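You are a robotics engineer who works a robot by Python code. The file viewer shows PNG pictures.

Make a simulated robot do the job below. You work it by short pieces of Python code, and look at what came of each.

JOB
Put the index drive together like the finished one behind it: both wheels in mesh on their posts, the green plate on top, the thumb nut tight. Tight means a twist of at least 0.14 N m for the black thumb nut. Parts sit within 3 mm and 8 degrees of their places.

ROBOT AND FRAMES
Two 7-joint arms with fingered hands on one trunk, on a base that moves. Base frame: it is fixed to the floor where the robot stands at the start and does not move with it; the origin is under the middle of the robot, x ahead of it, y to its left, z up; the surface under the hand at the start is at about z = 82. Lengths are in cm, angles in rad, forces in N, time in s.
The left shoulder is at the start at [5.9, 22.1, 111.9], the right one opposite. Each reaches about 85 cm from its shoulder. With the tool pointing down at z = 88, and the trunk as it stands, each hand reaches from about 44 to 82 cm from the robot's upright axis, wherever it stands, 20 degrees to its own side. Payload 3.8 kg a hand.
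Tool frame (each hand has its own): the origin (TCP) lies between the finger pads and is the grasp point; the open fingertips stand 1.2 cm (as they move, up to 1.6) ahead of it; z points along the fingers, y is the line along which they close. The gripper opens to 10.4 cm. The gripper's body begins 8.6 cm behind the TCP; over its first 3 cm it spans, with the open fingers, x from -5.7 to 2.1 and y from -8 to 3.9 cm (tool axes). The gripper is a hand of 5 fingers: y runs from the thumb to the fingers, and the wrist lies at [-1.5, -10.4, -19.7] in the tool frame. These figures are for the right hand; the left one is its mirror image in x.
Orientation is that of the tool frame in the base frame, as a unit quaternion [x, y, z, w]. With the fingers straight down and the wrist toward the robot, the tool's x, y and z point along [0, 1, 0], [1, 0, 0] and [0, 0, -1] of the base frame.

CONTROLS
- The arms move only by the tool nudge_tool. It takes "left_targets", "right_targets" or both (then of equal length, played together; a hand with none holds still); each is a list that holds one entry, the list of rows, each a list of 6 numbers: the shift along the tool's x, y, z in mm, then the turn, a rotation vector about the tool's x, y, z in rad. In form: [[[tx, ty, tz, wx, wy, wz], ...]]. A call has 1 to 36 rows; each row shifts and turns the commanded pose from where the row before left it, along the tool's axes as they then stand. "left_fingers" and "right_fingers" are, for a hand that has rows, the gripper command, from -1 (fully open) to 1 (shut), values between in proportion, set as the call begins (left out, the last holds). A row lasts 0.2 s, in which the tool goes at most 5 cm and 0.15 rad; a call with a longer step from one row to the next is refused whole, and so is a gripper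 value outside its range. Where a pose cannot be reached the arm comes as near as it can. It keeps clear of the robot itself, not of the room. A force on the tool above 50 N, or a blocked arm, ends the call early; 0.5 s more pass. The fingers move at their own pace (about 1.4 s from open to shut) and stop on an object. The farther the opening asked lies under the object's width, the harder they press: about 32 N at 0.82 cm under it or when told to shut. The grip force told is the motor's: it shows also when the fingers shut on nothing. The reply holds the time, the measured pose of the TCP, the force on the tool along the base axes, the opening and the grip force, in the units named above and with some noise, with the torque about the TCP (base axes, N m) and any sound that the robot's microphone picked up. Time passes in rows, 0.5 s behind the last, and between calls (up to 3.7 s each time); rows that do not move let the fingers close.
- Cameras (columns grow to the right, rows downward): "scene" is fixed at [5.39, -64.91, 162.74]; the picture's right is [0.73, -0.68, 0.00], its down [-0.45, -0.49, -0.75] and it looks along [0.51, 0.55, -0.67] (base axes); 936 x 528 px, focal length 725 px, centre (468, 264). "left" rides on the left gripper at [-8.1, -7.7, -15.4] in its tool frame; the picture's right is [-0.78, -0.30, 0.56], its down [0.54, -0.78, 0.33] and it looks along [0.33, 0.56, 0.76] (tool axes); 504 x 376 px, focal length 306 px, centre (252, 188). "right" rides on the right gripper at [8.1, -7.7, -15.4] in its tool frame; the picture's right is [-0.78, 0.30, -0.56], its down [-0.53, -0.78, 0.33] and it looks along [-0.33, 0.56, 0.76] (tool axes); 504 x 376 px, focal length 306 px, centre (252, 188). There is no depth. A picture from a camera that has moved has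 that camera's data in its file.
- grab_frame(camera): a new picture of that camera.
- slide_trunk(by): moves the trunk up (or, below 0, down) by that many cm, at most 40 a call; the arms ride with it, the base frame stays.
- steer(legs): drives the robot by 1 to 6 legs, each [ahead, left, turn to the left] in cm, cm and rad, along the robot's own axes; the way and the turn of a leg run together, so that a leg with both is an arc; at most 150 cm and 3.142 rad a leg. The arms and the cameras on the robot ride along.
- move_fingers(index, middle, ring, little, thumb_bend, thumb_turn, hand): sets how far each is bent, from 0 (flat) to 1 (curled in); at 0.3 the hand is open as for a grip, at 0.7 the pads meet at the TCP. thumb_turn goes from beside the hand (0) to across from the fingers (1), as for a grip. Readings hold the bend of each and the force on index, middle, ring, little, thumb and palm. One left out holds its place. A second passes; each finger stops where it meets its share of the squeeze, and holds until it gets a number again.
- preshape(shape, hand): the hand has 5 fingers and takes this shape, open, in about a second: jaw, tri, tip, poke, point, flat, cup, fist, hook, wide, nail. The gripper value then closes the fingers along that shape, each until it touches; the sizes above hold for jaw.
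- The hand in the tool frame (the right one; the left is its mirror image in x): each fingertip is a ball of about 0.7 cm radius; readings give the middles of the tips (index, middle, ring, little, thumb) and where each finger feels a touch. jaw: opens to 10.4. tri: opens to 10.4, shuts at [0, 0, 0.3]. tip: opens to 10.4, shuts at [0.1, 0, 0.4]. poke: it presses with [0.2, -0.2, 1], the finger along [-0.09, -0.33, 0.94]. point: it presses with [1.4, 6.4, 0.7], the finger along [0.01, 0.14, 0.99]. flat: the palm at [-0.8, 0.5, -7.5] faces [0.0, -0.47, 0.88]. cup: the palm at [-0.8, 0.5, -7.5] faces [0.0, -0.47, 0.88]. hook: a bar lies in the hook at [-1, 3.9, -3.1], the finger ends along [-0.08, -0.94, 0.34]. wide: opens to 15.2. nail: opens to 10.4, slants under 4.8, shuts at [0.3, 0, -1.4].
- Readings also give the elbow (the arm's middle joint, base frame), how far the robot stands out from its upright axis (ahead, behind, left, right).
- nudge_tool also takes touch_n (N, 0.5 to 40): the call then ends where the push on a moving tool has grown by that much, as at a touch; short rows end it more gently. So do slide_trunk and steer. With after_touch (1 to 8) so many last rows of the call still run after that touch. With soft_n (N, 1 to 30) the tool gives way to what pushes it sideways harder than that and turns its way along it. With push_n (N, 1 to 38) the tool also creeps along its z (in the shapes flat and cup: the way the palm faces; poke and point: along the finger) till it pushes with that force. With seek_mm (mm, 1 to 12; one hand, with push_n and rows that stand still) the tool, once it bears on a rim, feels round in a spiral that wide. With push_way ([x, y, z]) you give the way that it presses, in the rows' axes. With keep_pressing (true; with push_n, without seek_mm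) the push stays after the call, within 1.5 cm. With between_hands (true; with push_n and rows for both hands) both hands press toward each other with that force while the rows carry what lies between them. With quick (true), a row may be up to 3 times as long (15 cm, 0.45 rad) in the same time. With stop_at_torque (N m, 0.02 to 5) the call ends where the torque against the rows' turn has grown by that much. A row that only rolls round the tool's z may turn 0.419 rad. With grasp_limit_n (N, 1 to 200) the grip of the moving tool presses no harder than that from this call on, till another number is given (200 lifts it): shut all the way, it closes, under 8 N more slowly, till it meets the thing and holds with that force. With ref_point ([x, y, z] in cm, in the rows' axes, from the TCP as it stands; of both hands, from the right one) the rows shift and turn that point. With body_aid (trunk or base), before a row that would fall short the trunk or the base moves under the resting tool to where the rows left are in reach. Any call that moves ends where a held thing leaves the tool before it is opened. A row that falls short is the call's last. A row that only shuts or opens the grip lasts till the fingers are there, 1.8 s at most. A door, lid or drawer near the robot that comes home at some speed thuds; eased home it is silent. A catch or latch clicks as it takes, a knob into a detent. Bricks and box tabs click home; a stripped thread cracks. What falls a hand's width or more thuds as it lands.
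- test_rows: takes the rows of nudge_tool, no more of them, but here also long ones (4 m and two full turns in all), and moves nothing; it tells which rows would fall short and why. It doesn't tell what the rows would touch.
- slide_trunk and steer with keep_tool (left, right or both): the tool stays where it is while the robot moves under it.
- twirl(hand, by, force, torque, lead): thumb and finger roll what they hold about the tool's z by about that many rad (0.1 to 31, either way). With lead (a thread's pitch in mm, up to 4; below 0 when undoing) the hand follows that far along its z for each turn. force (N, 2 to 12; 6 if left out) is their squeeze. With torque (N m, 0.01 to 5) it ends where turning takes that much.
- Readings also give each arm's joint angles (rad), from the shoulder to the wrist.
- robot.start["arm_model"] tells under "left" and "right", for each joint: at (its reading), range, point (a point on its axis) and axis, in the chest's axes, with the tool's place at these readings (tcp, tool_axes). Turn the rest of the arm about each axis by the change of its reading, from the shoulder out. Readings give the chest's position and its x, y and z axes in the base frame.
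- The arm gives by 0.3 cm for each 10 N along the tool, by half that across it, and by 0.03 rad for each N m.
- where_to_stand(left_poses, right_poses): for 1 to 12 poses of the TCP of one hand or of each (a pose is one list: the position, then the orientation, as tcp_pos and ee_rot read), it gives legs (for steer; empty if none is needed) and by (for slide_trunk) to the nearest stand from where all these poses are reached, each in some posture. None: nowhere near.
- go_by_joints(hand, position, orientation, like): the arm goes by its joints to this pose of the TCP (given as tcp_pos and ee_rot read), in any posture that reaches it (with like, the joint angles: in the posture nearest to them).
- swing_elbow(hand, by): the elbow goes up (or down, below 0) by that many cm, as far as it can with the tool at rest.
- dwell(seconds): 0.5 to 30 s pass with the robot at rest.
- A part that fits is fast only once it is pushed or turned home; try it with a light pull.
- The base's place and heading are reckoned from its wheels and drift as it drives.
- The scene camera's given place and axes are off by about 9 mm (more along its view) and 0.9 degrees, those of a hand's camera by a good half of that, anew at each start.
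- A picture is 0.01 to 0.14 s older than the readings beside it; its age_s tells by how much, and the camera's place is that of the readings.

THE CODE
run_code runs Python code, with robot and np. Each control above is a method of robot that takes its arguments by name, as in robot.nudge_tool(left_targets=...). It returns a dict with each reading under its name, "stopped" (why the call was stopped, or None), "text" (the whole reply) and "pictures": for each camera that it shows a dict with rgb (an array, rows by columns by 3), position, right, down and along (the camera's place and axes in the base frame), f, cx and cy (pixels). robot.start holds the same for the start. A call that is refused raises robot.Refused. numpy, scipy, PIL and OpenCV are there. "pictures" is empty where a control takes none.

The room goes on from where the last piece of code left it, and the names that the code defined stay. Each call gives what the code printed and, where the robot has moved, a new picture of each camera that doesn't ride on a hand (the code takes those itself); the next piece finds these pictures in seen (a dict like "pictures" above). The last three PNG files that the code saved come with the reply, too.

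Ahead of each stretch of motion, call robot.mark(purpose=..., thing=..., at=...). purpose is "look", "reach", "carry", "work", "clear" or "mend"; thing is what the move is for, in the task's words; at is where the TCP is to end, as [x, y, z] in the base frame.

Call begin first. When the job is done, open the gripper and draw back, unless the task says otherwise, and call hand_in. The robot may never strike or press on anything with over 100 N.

Request:
begin()

```text
The code runs in /workdir/runs/start0.
time: 0.0
left_tcp_pos: [54.06, 7.23, 114.14]
left_ee_rot: [0.707, 0.707, 0.0, 0.0]
left_contact_force: [0.2, 0.4, -0.1]
left_moment: [-0.02, 0.03, -0.01]
left_opening: 10.37
left_gripper_force: 0.0
left_shape: jaw
left_bend: [0.3, 0.3, 0.3, 0.3, 0.3, 0.97]
left_finger forces: [0.1, 0.0, 0.0, 0.1, 0.1, 0.0]
left_fingertips: [[-0.59, 5.86, 0.3], [1.1, 5.88, 0.44], [2.82, 6.01, -0.02], [4.29, 5.77, -1.94], [0.07, -5.86, 0.24]]
left_joint angles: [1.747, 0.447, -0.915, 1.693, 1.007, -1.925, 0.949]
left_elbow: [33.07, 32.6, 113.75]
right_tcp_pos: [48.76, -34.37, 111.5]
right_ee_rot: [0.707, 0.707, 0.0, 0.0]
right_contact_force: [-0.6, 0.0, 0.4]
right_moment: [0.01, 0.02, 0.0]
right_opening: 10.36
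right_gripper_force: 0.0
right_shape: jaw
right_bend: [0.3, 0.3, 0.3, 0.3, 0.3, 0.97]
right_finger forces: [0.1, 0.0, 0.0, 0.0, 0.0, 0.1]
right_fingertips: [[0.6, 5.84, 0.29], [-1.08, 5.88, 0.34], [-2.78, 5.97, 0.01], [-4.27, 5.73, -1.91], [0.08, -5.9, 0.23]]
right_joint angles: [0.127, 1.936, 0.433, 1.937, 1.74, -1.206, 0.532]
right_elbow: [8.96, -49.05, 123.28]
trunk travel left (down, up): [-20.0, 25.6]
robot x, y, heading: [0.37, 0.12, -0.001]
stands out: [61.6, 36.0, 40.3, 56.5]
chest position: [2.04, -0.13, 112.61]
chest axes: [[0.9851, 0.0, -0.1722], [0.0, 1.0, 0.0001], [0.1722, -0.0001, 0.9851]]
at 0 s; pictures: scene
```

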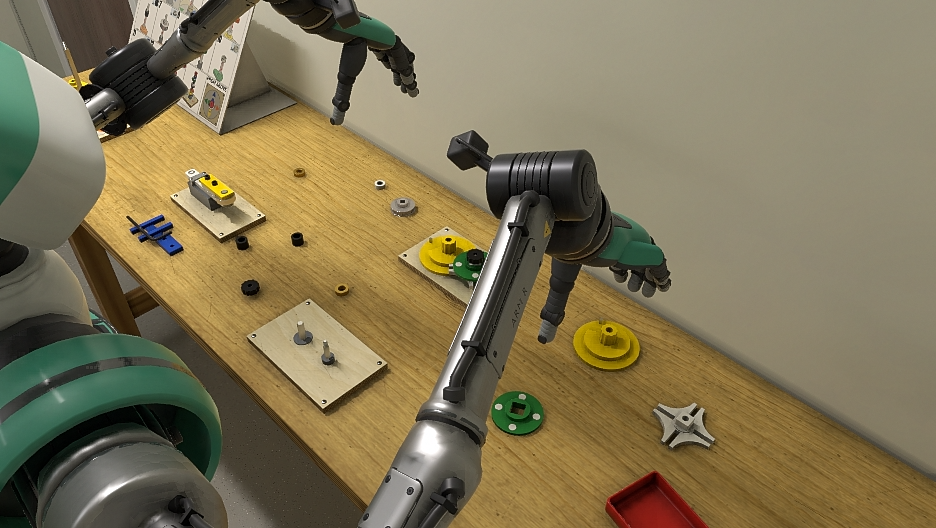

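```python
from PIL import Image
import numpy as np, json
print(robot.start.keys())
print(json.dumps(robot.start["arm_model"], default=str)[:3000])
P={}
for c in ["scene","left","right"]:
    r=robot.grab_frame(camera=c)
    p=r["pictures"][c]; P[c]=p
    print(c,{k:v for k,v in p.items() if k!='rgb'})
im=Image.fromarray(P["scene"]["rgb"]); im.crop((200,130,760,480)).resize((1680,1050),Image.LANCZOS).save("s.png")
Image.fromarray(P["left"]["rgb"]).resize((1008,752),Image.LANCZOS).save("l.png")
Image.fromarray(P["right"]["rgb"]).resize((1008,752),Image.LANCZOS).save("r.png")
```

```text
dict_keys(['stopped', 'text', 'time', 'left_tcp_pos', 'left_ee_rot', 'left_contact_force', 'left_moment', 'left_opening', 'left_gripper_force', 'left_shape', 'left_bend', 'left_finger forces', 'left_fingertips', 'left_joint angles', 'left_elbow', 'right_tcp_pos', 'right_ee_rot', 'right_contact_force', 'right_moment', 'right_opening', 'right_gripper_force', 'right_shape', 'right_bend', 'right_finger forces', 'right_fingertips', 'right_joint angles', 'right_elbow', 'trunk travel left (down, up)', 'robot x, y, heading', 'stands out', 'chest position', 'chest axes', 'pictures', 'arm_model'])
{"left": {"at": [1.74655, 0.4475, -0.91438, 1.69279, 1.00618, -1.92527, 0.94876], "range": [[-1.15192, 2.96706], [-0.40143, 2.56563], [-2.56563, 2.56563], [0.03491, 2.51327], [-2.86234, 2.86234], [-2.00713, 2.00713], [-3.00197, 3.00197]], "point": [[3.97, 15.22, 0.02], [3.97, 22.12, 0.02], [11.74, 25.91, 1.4], [30.57, 32.64, 6.58], [34.53, 25.66, 13.97], [37.22, 8.68, 28.17], [41.24, 8.68, 24.41]], "axis": [[0.0, -1.0, 0.0001], [-0.1751, 0.0001, 0.9846], [-0.8876, -0.4327, -0.1578], [0.3987, -0.5502, -0.7337], [-0.1209, 0.7616, -0.6367], [-0.5547, -0.5838, -0.5929], [-0.7301, -0.0003, 0.6834]], "slides": [false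, false, false, false, false, false, false], "tcp": [50.9, 7.18, 10.53], "tool_axes": [[-0.0011, 1.0, -0.0007], [0.9851, 0.0012, 0.1718], [0.1718, -0.0005, -0.9851]]}, "right": {"at": [0.12671, 1.93505, 0.43267, 1.93732, 1.73974, -1.2055, 0.5325], "range": [[-1.15192, 2.96706], [-0.40143, 2.56563], [-2.56563, 2.56563], [0.03491, 2.51327], [-2.86234, 2.86234], [-2.00713, 2.00713], [-3.00197, 3.00197]], "point": [[3.97, -15.2, 0.02], [3.97, -22.1, 0.02], [3.57, -30.29, 3.12], [5.16, -48.95, 11.83], [14.45, -46.39, 16.95], [32.53, -35.81, 24.61], [36.54, -35.81, 20.85]], "axis": [[0.0, -1.0, 0.0001], [-0.9919, 0.0, -0.1267], [-0.0451, -0.9344, 0.3534], [-0.5234, 0.3235, 0.7883], [0.8105, 0.4744, 0.3435], [0.3471, -0.8615, 0.3707], [0.7301, 0.0002, -0.6833]], "slides": [false, false, false, false, false, false, false], "tcp": [46.21, -34.31, 6.97], "tool_axes": [[-0.0002, 1.0, 0.0], [0.9851, 0.0002, 0.1719], [0.1719, 0.0001, -0.9851]]}}
scene {'position': array([  5.39, -64.91, 162.74]), 'right': array([ 0.7339, -0.6792,  0.    ]), 'down': array([-0.4519, -0.4883, -0.7466]), 'along': array([ 0.5071,  0.548 , -0.6653]), 'f': 725.3, 'cx': 468.0, 'cy': 264.0, 'age_s': 0.12}
left {'position': array([ 46.2 ,  -0.95, 129.63]), 'right': array([-0.2953, -0.7763, -0.557 ]), 'down': array([-0.7769,  0.5345, -0.3329]), 'along': array([ 0.5561,  0.3344, -0.7608]), 'f': 305.8, 'cx': 252.0, 'cy': 188.0, 'age_s': 0.024}
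right {'position': array([ 41.14, -26.15, 126.78]), 'right': array([ 0.2981, -0.7762,  0.5556]), 'down': array([-0.7773, -0.5352, -0.3306]), 'along': array([ 0.5541, -0.3333, -0.7629]), 'f': 305.8, 'cx': 252.0, 'cy': 188.0, 'age_s': 0.042}
at 0 s; pictures: s.png, l.png, r.png
```

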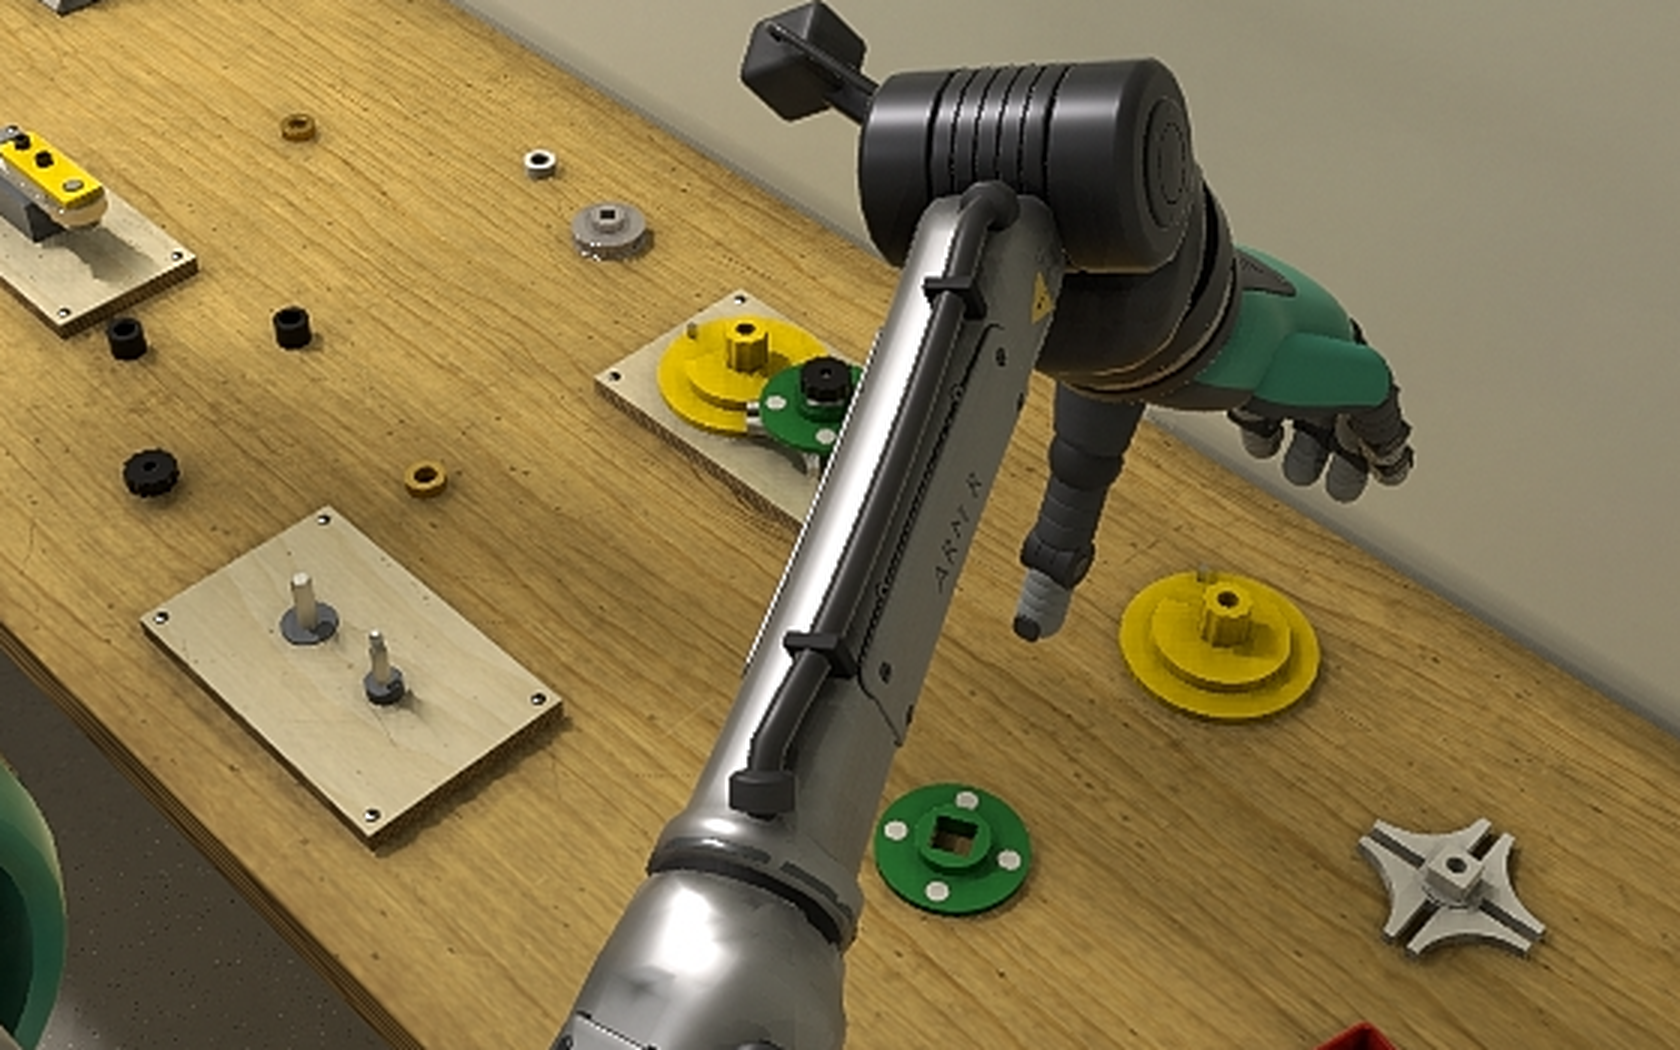

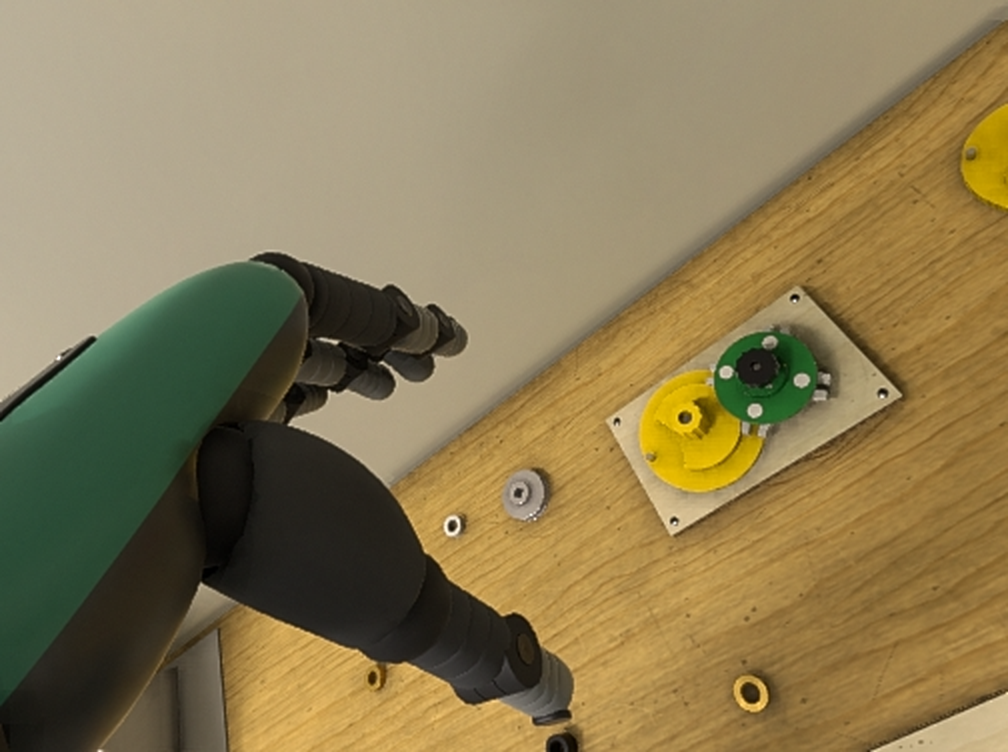

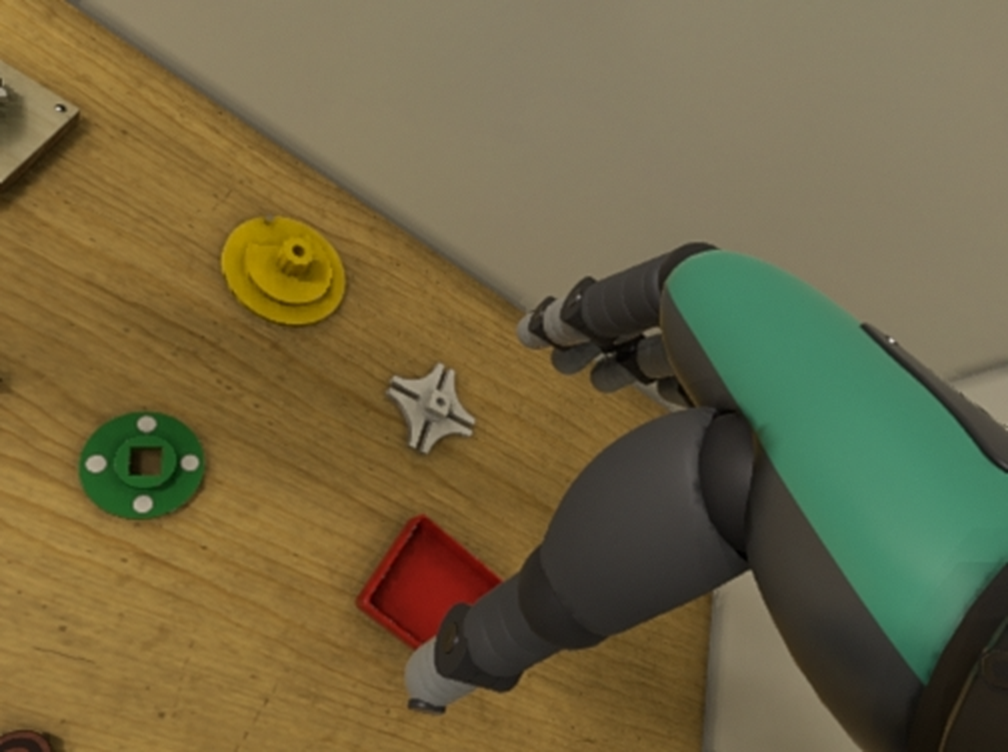

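```python
import cv2
from scipy.spatial.transform import Rotation as Rot
def grab(c,n=6):
    acc=[];ps=[]
    for i in range(n):
        p=robot.grab_frame(camera=c)["pictures"][c]; acc.append(p["rgb"].astype(float)); ps.append(p)
    q=dict(p); q["rgb"]=np.clip(np.mean(acc,0),0,255).round().astype(np.uint8)
    for k in ["position","right","down","along"]: q[k]=np.mean([x[k] for x in ps],0)
    return q
def ray(p,u,v):
    d=p["along"]+p["right"]*(u-p["cx"])/p["f"]+p["down"]*(v-p["cy"])/p["f"]
    return np.array(p["position"],float),d/np.linalg.norm(d)
def onz(p,u,v,z):
    o,d=ray(p,u,v); return o+d*(z-o[2])/d[2]
def proj(p,X):
    X=np.asarray(X,float)-p["position"]
    w=X@p["along"]; return np.stack([p["cx"]+p["f"]*(X@p["right"])/w,p["cy"]+p["f"]*(X@p["down"])/w],-1)
def tri(obs):
    A=np.zeros((3,3));b=np.zeros(3)
    for p,u,v in obs:
        o,d=ray(p,u,v);M=np.eye(3)-np.outer(d,d);A+=M;b+=M@o
    X=np.linalg.solve(A,b)
    return X,[np.round(proj(p,X)-[u,v],1) for p,u,v in obs]
from PIL import ImageDraw
def zoom(p,box,s,name=None,grid=10,pts=None,gamma=1.0):
    x0,y0,x1,y1=box
    a=p["rgb"]
    if gamma!=1: a=(255*(a/255.)**gamma).astype(np.uint8)
    im=Image.fromarray(a).crop(box).resize(((x1-x0)*s,(y1-y0)*s),Image.BICUBIC)
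    d=ImageDraw.Draw(im)
    if grid:
        for x in range((x0//grid+1)*grid,x1,grid):
            d.line([((x-x0+.5)*s,0),((x-x0+.5)*s,8)],fill=(255,0,0)); d.text(((x-x0+.5)*s+2,8),str(x),fill=(255,0,0))
        for y in range((y0//grid+1)*grid,y1,grid):
            d.line([(0,(y-y0+.5)*s),(8,(y-y0+.5)*s)],fill=(255,0,0)); d.text((10,(y-y0+.5)*s-5),str(y),fill=(255,0,0))
    if pts is not None:
        for u,v in pts:
            X,Y=(u-x0+.5)*s,(v-y0+.5)*s; d.ellipse([X-1.5,Y-1.5,X+1.5,Y+1.5],fill=(255,0,255))
    if name: im.save(name)
    return im
def sheet(ims,name,cols=2):
    w=max(i.width for i in ims);h=max(i.height for i in ims);rows=(len(ims)+cols-1)//cols
    S=Image.new("RGB",(w*cols,h*rows))
    for k,i in enumerate(ims): S.paste(i,((k%cols)*w,(k//cols)*h))
    S.save(name)
S0=grab("scene",10);L0=grab("left",10);R0=grab("right",10)
sheet([zoom(S0,(280,305,360,375),10),zoom(S0,(410,225,490,295),10),zoom(S0,(567,310,647,380),10),zoom(S0,(645,392,725,462),10)],"a.png")
sheet([zoom(L0,(315,155,425,255),8),zoom(R0,(100,90,185,175),9),zoom(R0,(180,170,250,240),11),zoom(R0,(30,195,115,270),10)],"b.png")
sheet([zoom(S0,(225,225,310,305),9,gamma=.6),zoom(S0,(480,380,560,445),10),zoom(S0,(140,0,300,135),5),zoom(S0,(120,160,280,265),5)],"c.png")
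```

```text
at 0 s; pictures: a.png, b.png, c.png
```

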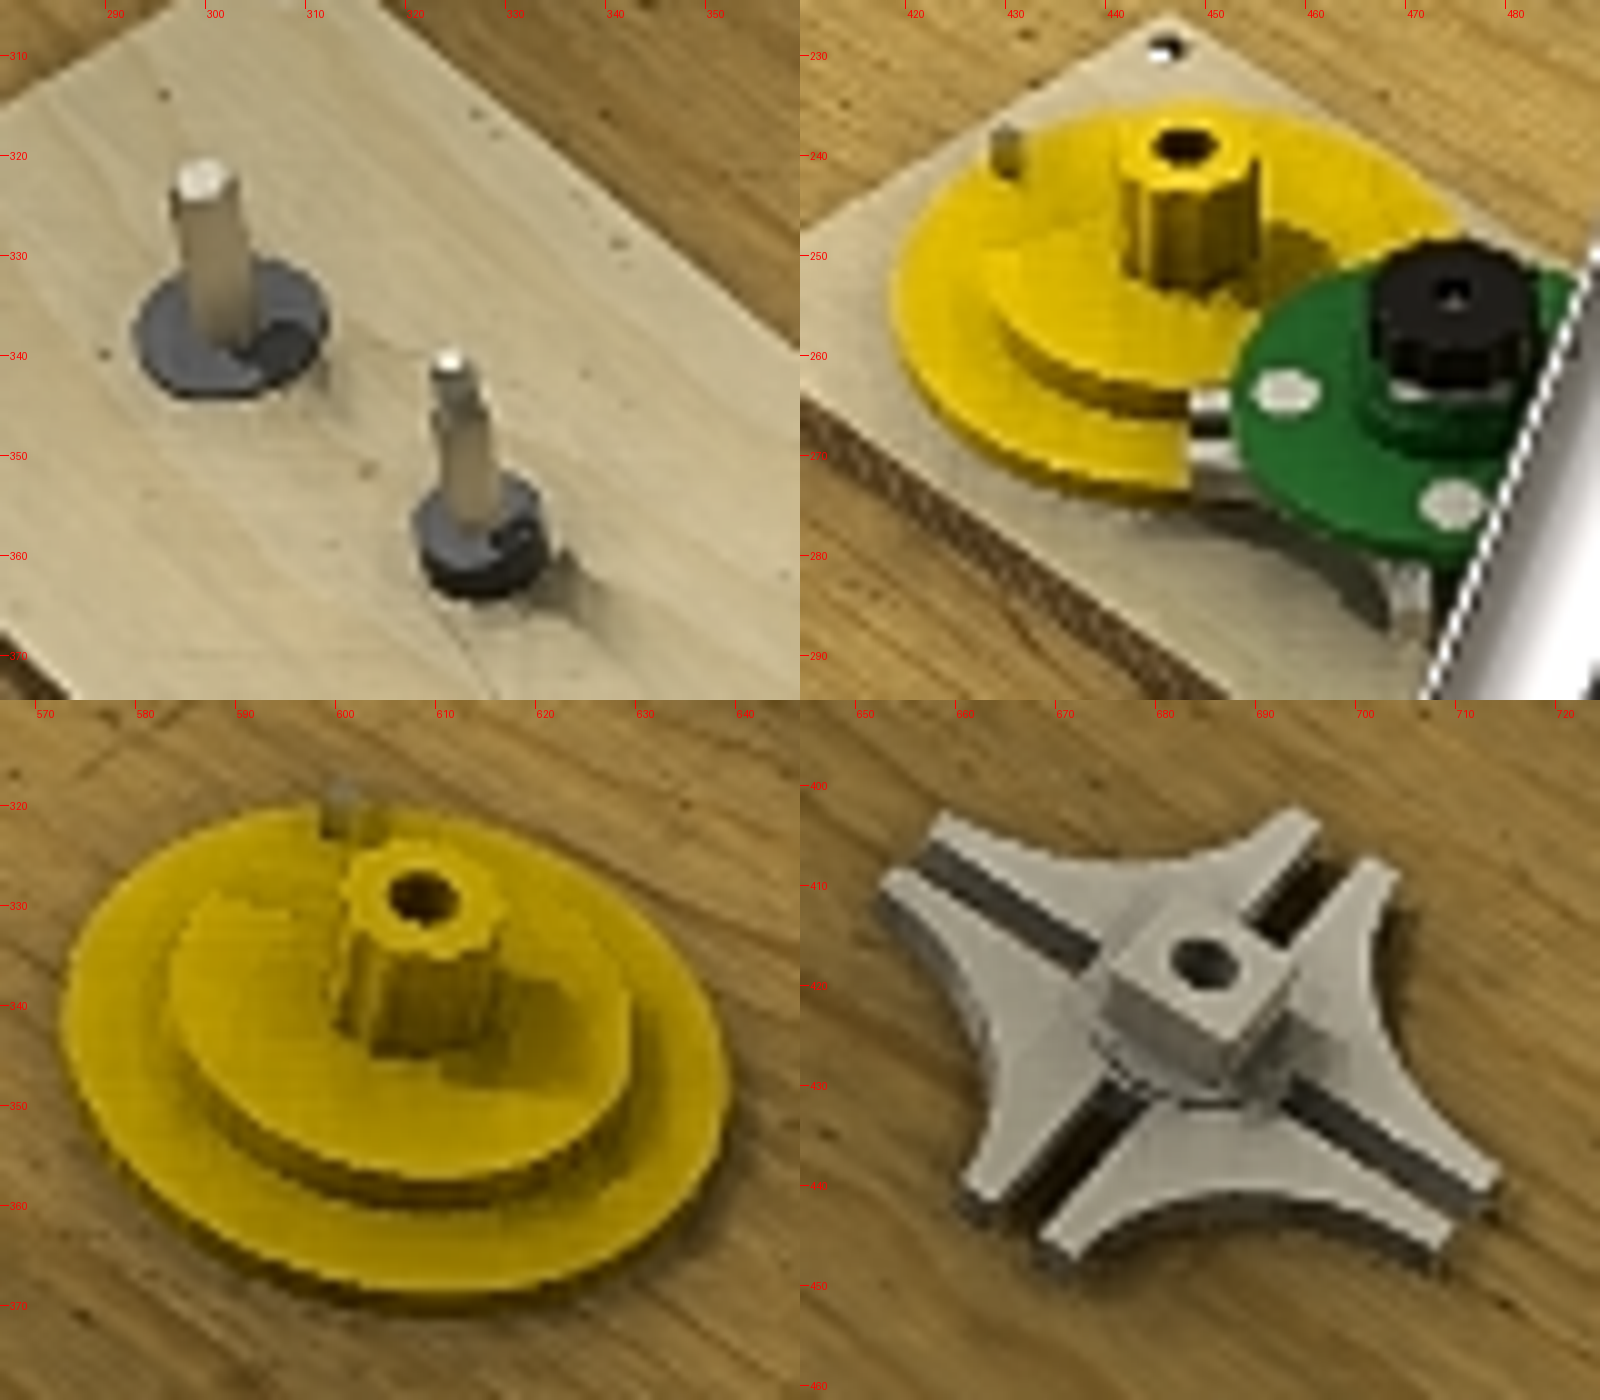

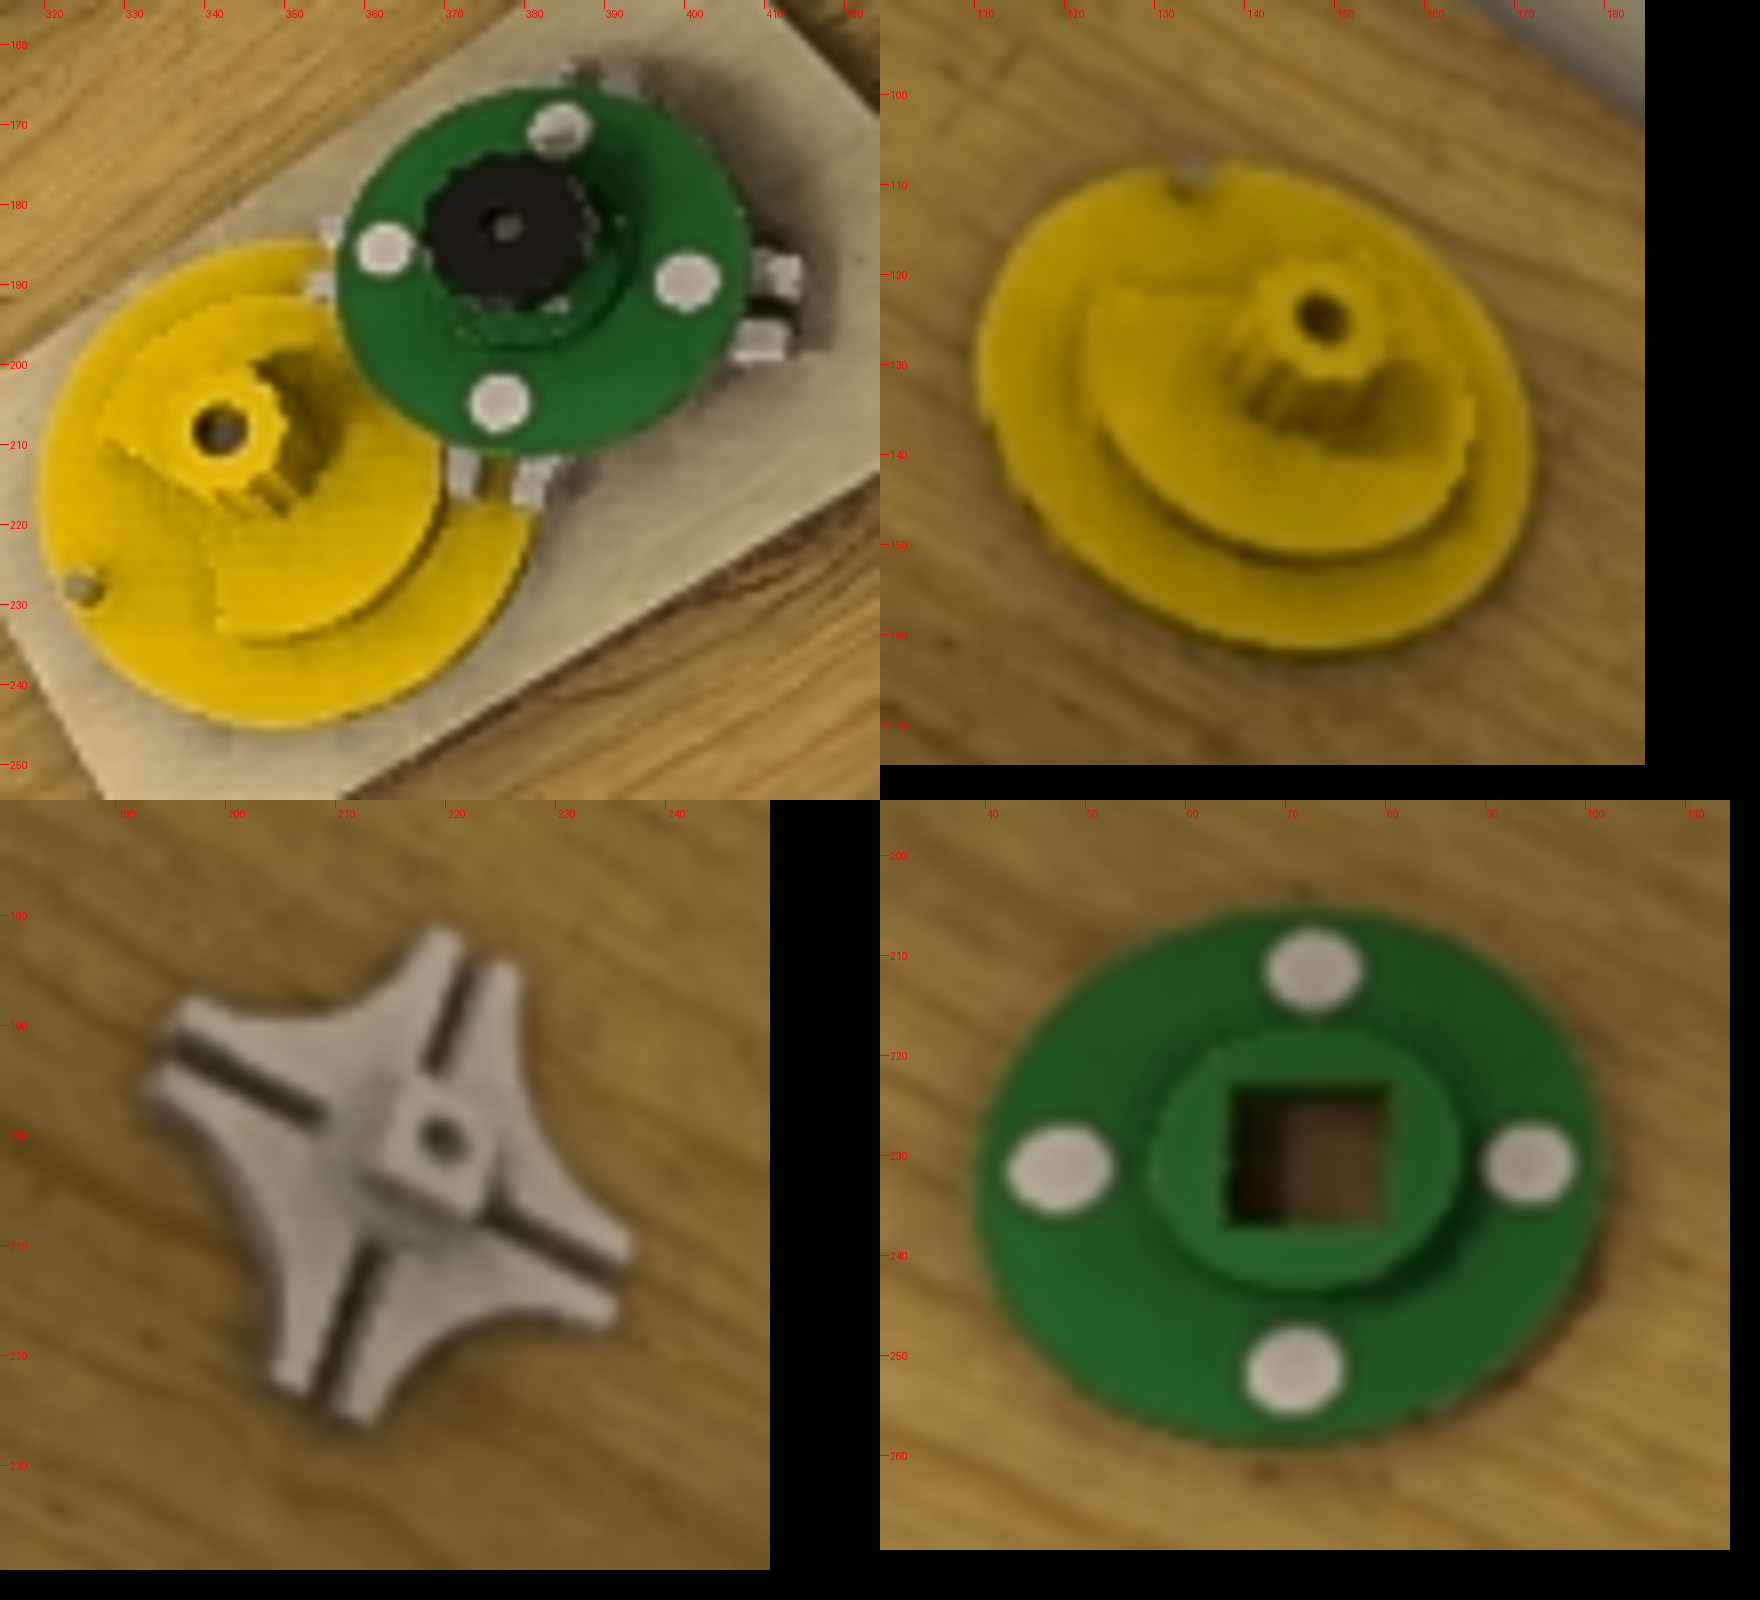

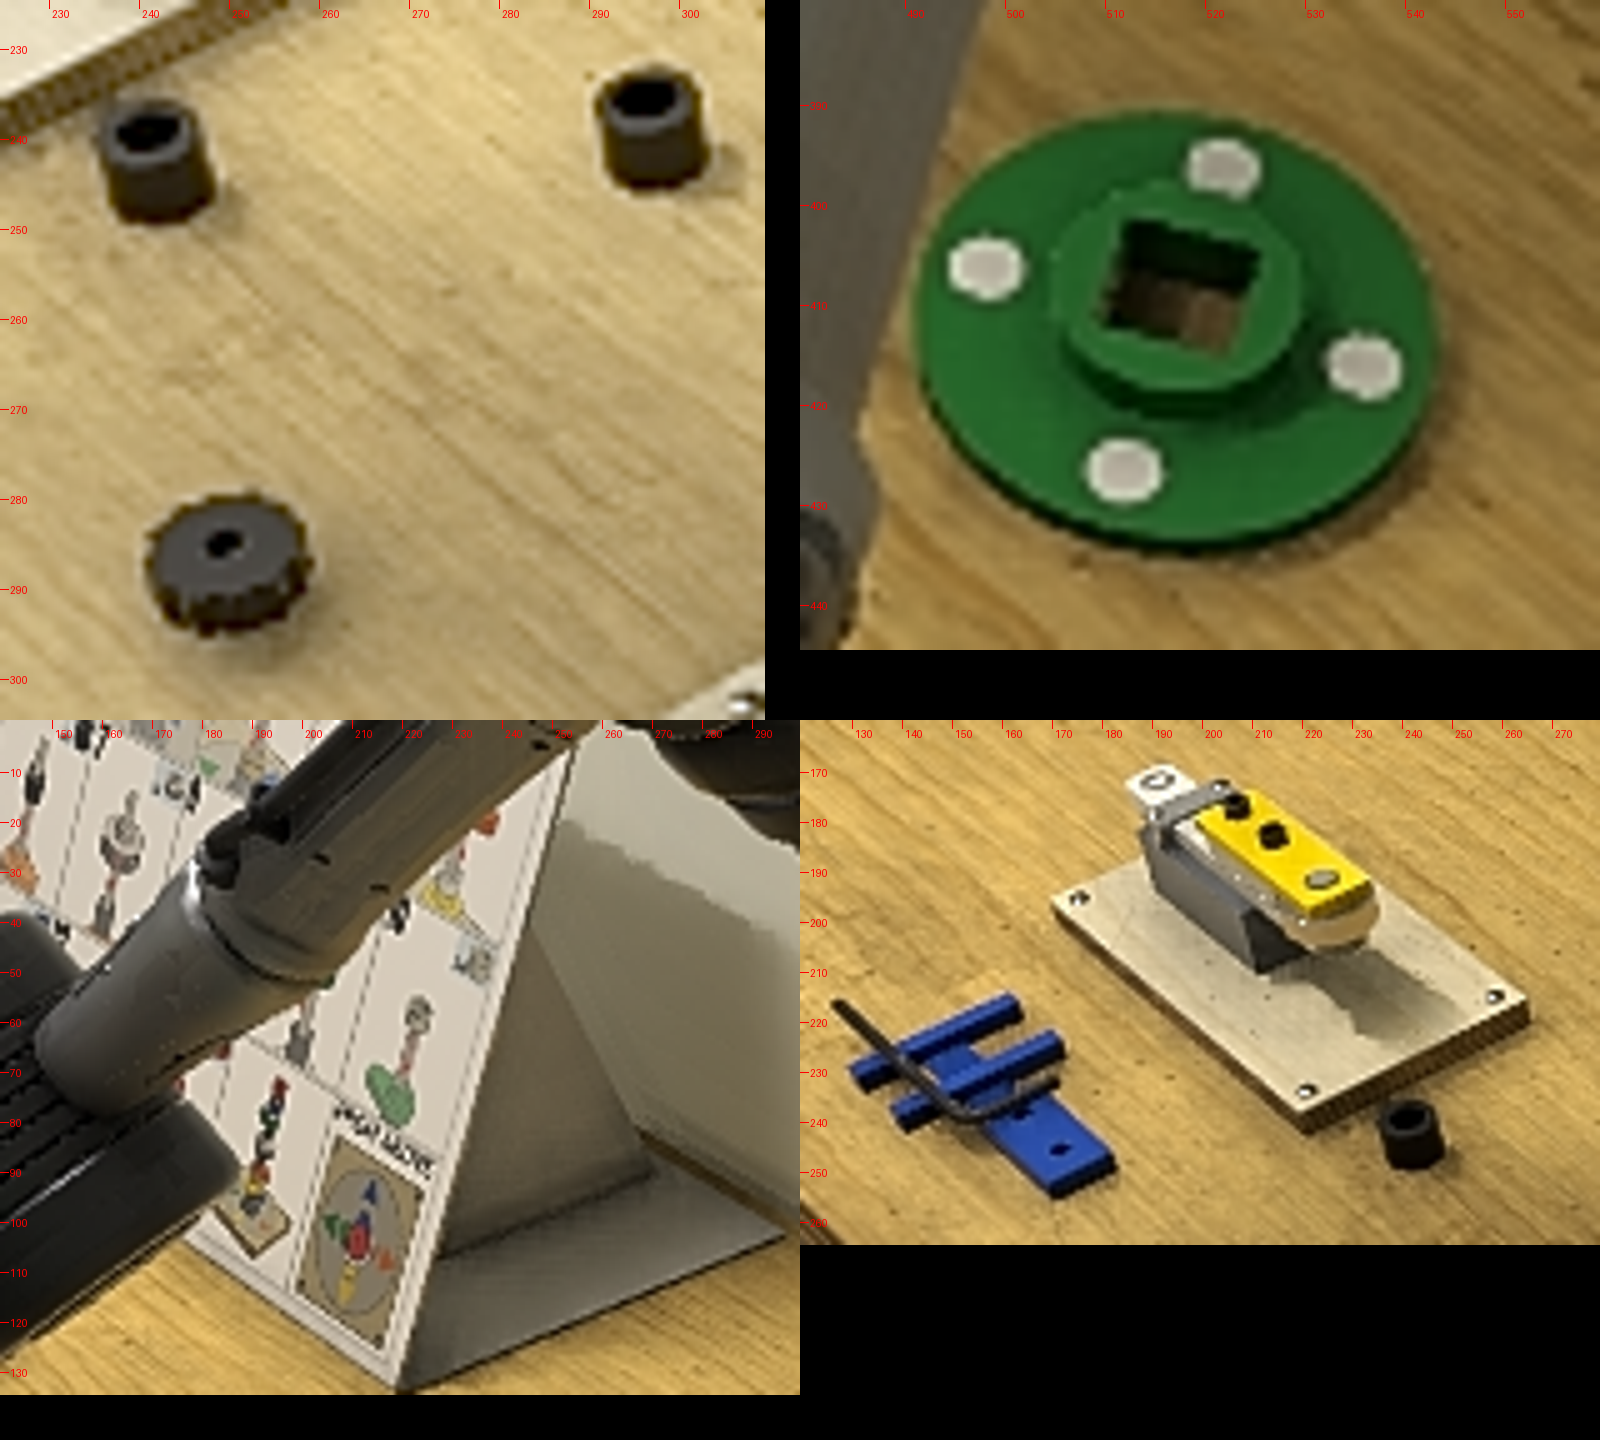

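```python
np.set_printoptions(precision=2,suppress=True,linewidth=150)
F={"yh":[(S0,608.5,329.0),(R0,148.5,124.8)],"ypin":[(S0,600.5,318.5),(R0,134.3,108),(L0,485,76.5)],
"sh":[(S0,684.9,417.8),(R0,219.8,200.4)],
"g1":[(S0,521.7,396.2),(R0,72.9,211.3)],"g2":[(S0,498.1,406.2),(R0,47.4,231.3)],"g3":[(S0,511.8,426.4),(R0,70.9,251.4)],"g4":[(S0,535.8,416.1),(R0,94.4,230.8)],
"myh":[(S0,447.9,238.9),(L0,341.9,208.1)],"mn":[(S0,475,253.7),(L0,377,182.3)],"mg1":[(S0,458,263.6),(L0,376.8,204.8)],"mg2":[(S0,474.6,274.9),(L0,400.3,189.6)],"mpin":[(S0,430,238),(L0,324.4,227.8)],
"ring":[(S0,341.5,288.5),(L0,375,346.5)],"ms1":[(S0,446,229),(L0,308,211)],"ms2":[(S0,404.5,255),(L0,337,260)]}
for k,o in F.items(): print(k,*tri(o))
for n,uv,z in [("post1b",(302.5,337.2),83.3),("post2b",(327.3,356.8),83.8),("nut",(249.4,285),83),("s1",(307.5,302.5),83.1),("s2",(253,336),83.1),("s3",(323.5,402),83.1),("s4",(379,363),83.1)]:
    print(n,onz(S0,*uv,z))
zoom(S0,(235,285,395,420),8,"a.png")
zoom(L0,(290,130,504,376),5,"b.png")
zoom(R0,(0,0,250,376),4,"c.png")
```

```text
yh [ 71.88 -24.16  82.68] [array([-0.3,  0.2]), array([ 0.3, -0.3])]
ypin [ 73.78 -21.14  81.63] [array([-0.7, -1.2]), array([2. , 1.1]), array([-0.7,  1.4])]
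sh [ 67.87 -41.03  81.24] [array([ 0.3, -0.3]), array([-0.2,  0.2])]
g1 [ 54.58 -22.84  80.33] [array([-0.6,  0.1]), array([ 0.7, -0.3])]
g2 [ 50.8  -21.89  80.51] [array([-0.7,  0.1]), array([ 0.9, -0.3])]
g3 [ 49.83 -25.57  80.47] [array([-0.5,  0.1]), array([ 0.6, -0.3])]
g4 [ 53.58 -26.54  80.27] [array([-0.5,  0.1]), array([ 0.5, -0.3])]
myh [65.85  5.58 85.54] [array([-0.9,  0.4]), array([-0.2, -1.1])]
mn [66.26 -0.67 86.05] [array([-0.6,  0.3]), array([-0.1, -0.7])]
mg1 [64.13  1.13 84.01] [array([-0.7,  0.3]), array([-0.1, -0.8])]
mg2 [64.32 -2.71 84.01] [array([-0.4,  0.2]), array([-0.1, -0.4])]
mpin [65.44  9.86 83.36] [array([-1.2,  0.4]), array([-0.1, -1.3])]
ring [47.79 11.24 81.99] [array([-1.3, -0. ]), array([ 0.2, -1.6])]
ms1 [70.52 11.58 81.48] [array([-1.3,  0.6]), array([-0.2, -1.5])]
ms2 [60.35 10.65 82.03] [array([-1.3,  0.3]), array([-0. , -1.5])]
post1b [36.93  5.2  83.3 ]
post2b [37.23 -0.86 83.8 ]
nut [37.06 20.83 83.  ]
s1 [41.62 11.05 83.1 ]
s2 [31.74 10.58 83.1 ]
s3 [32.51 -6.67 83.1 ]
s4 [42.28 -6.29 83.1 ]
at 0 s; pictures: a.png, b.png, c.png
```

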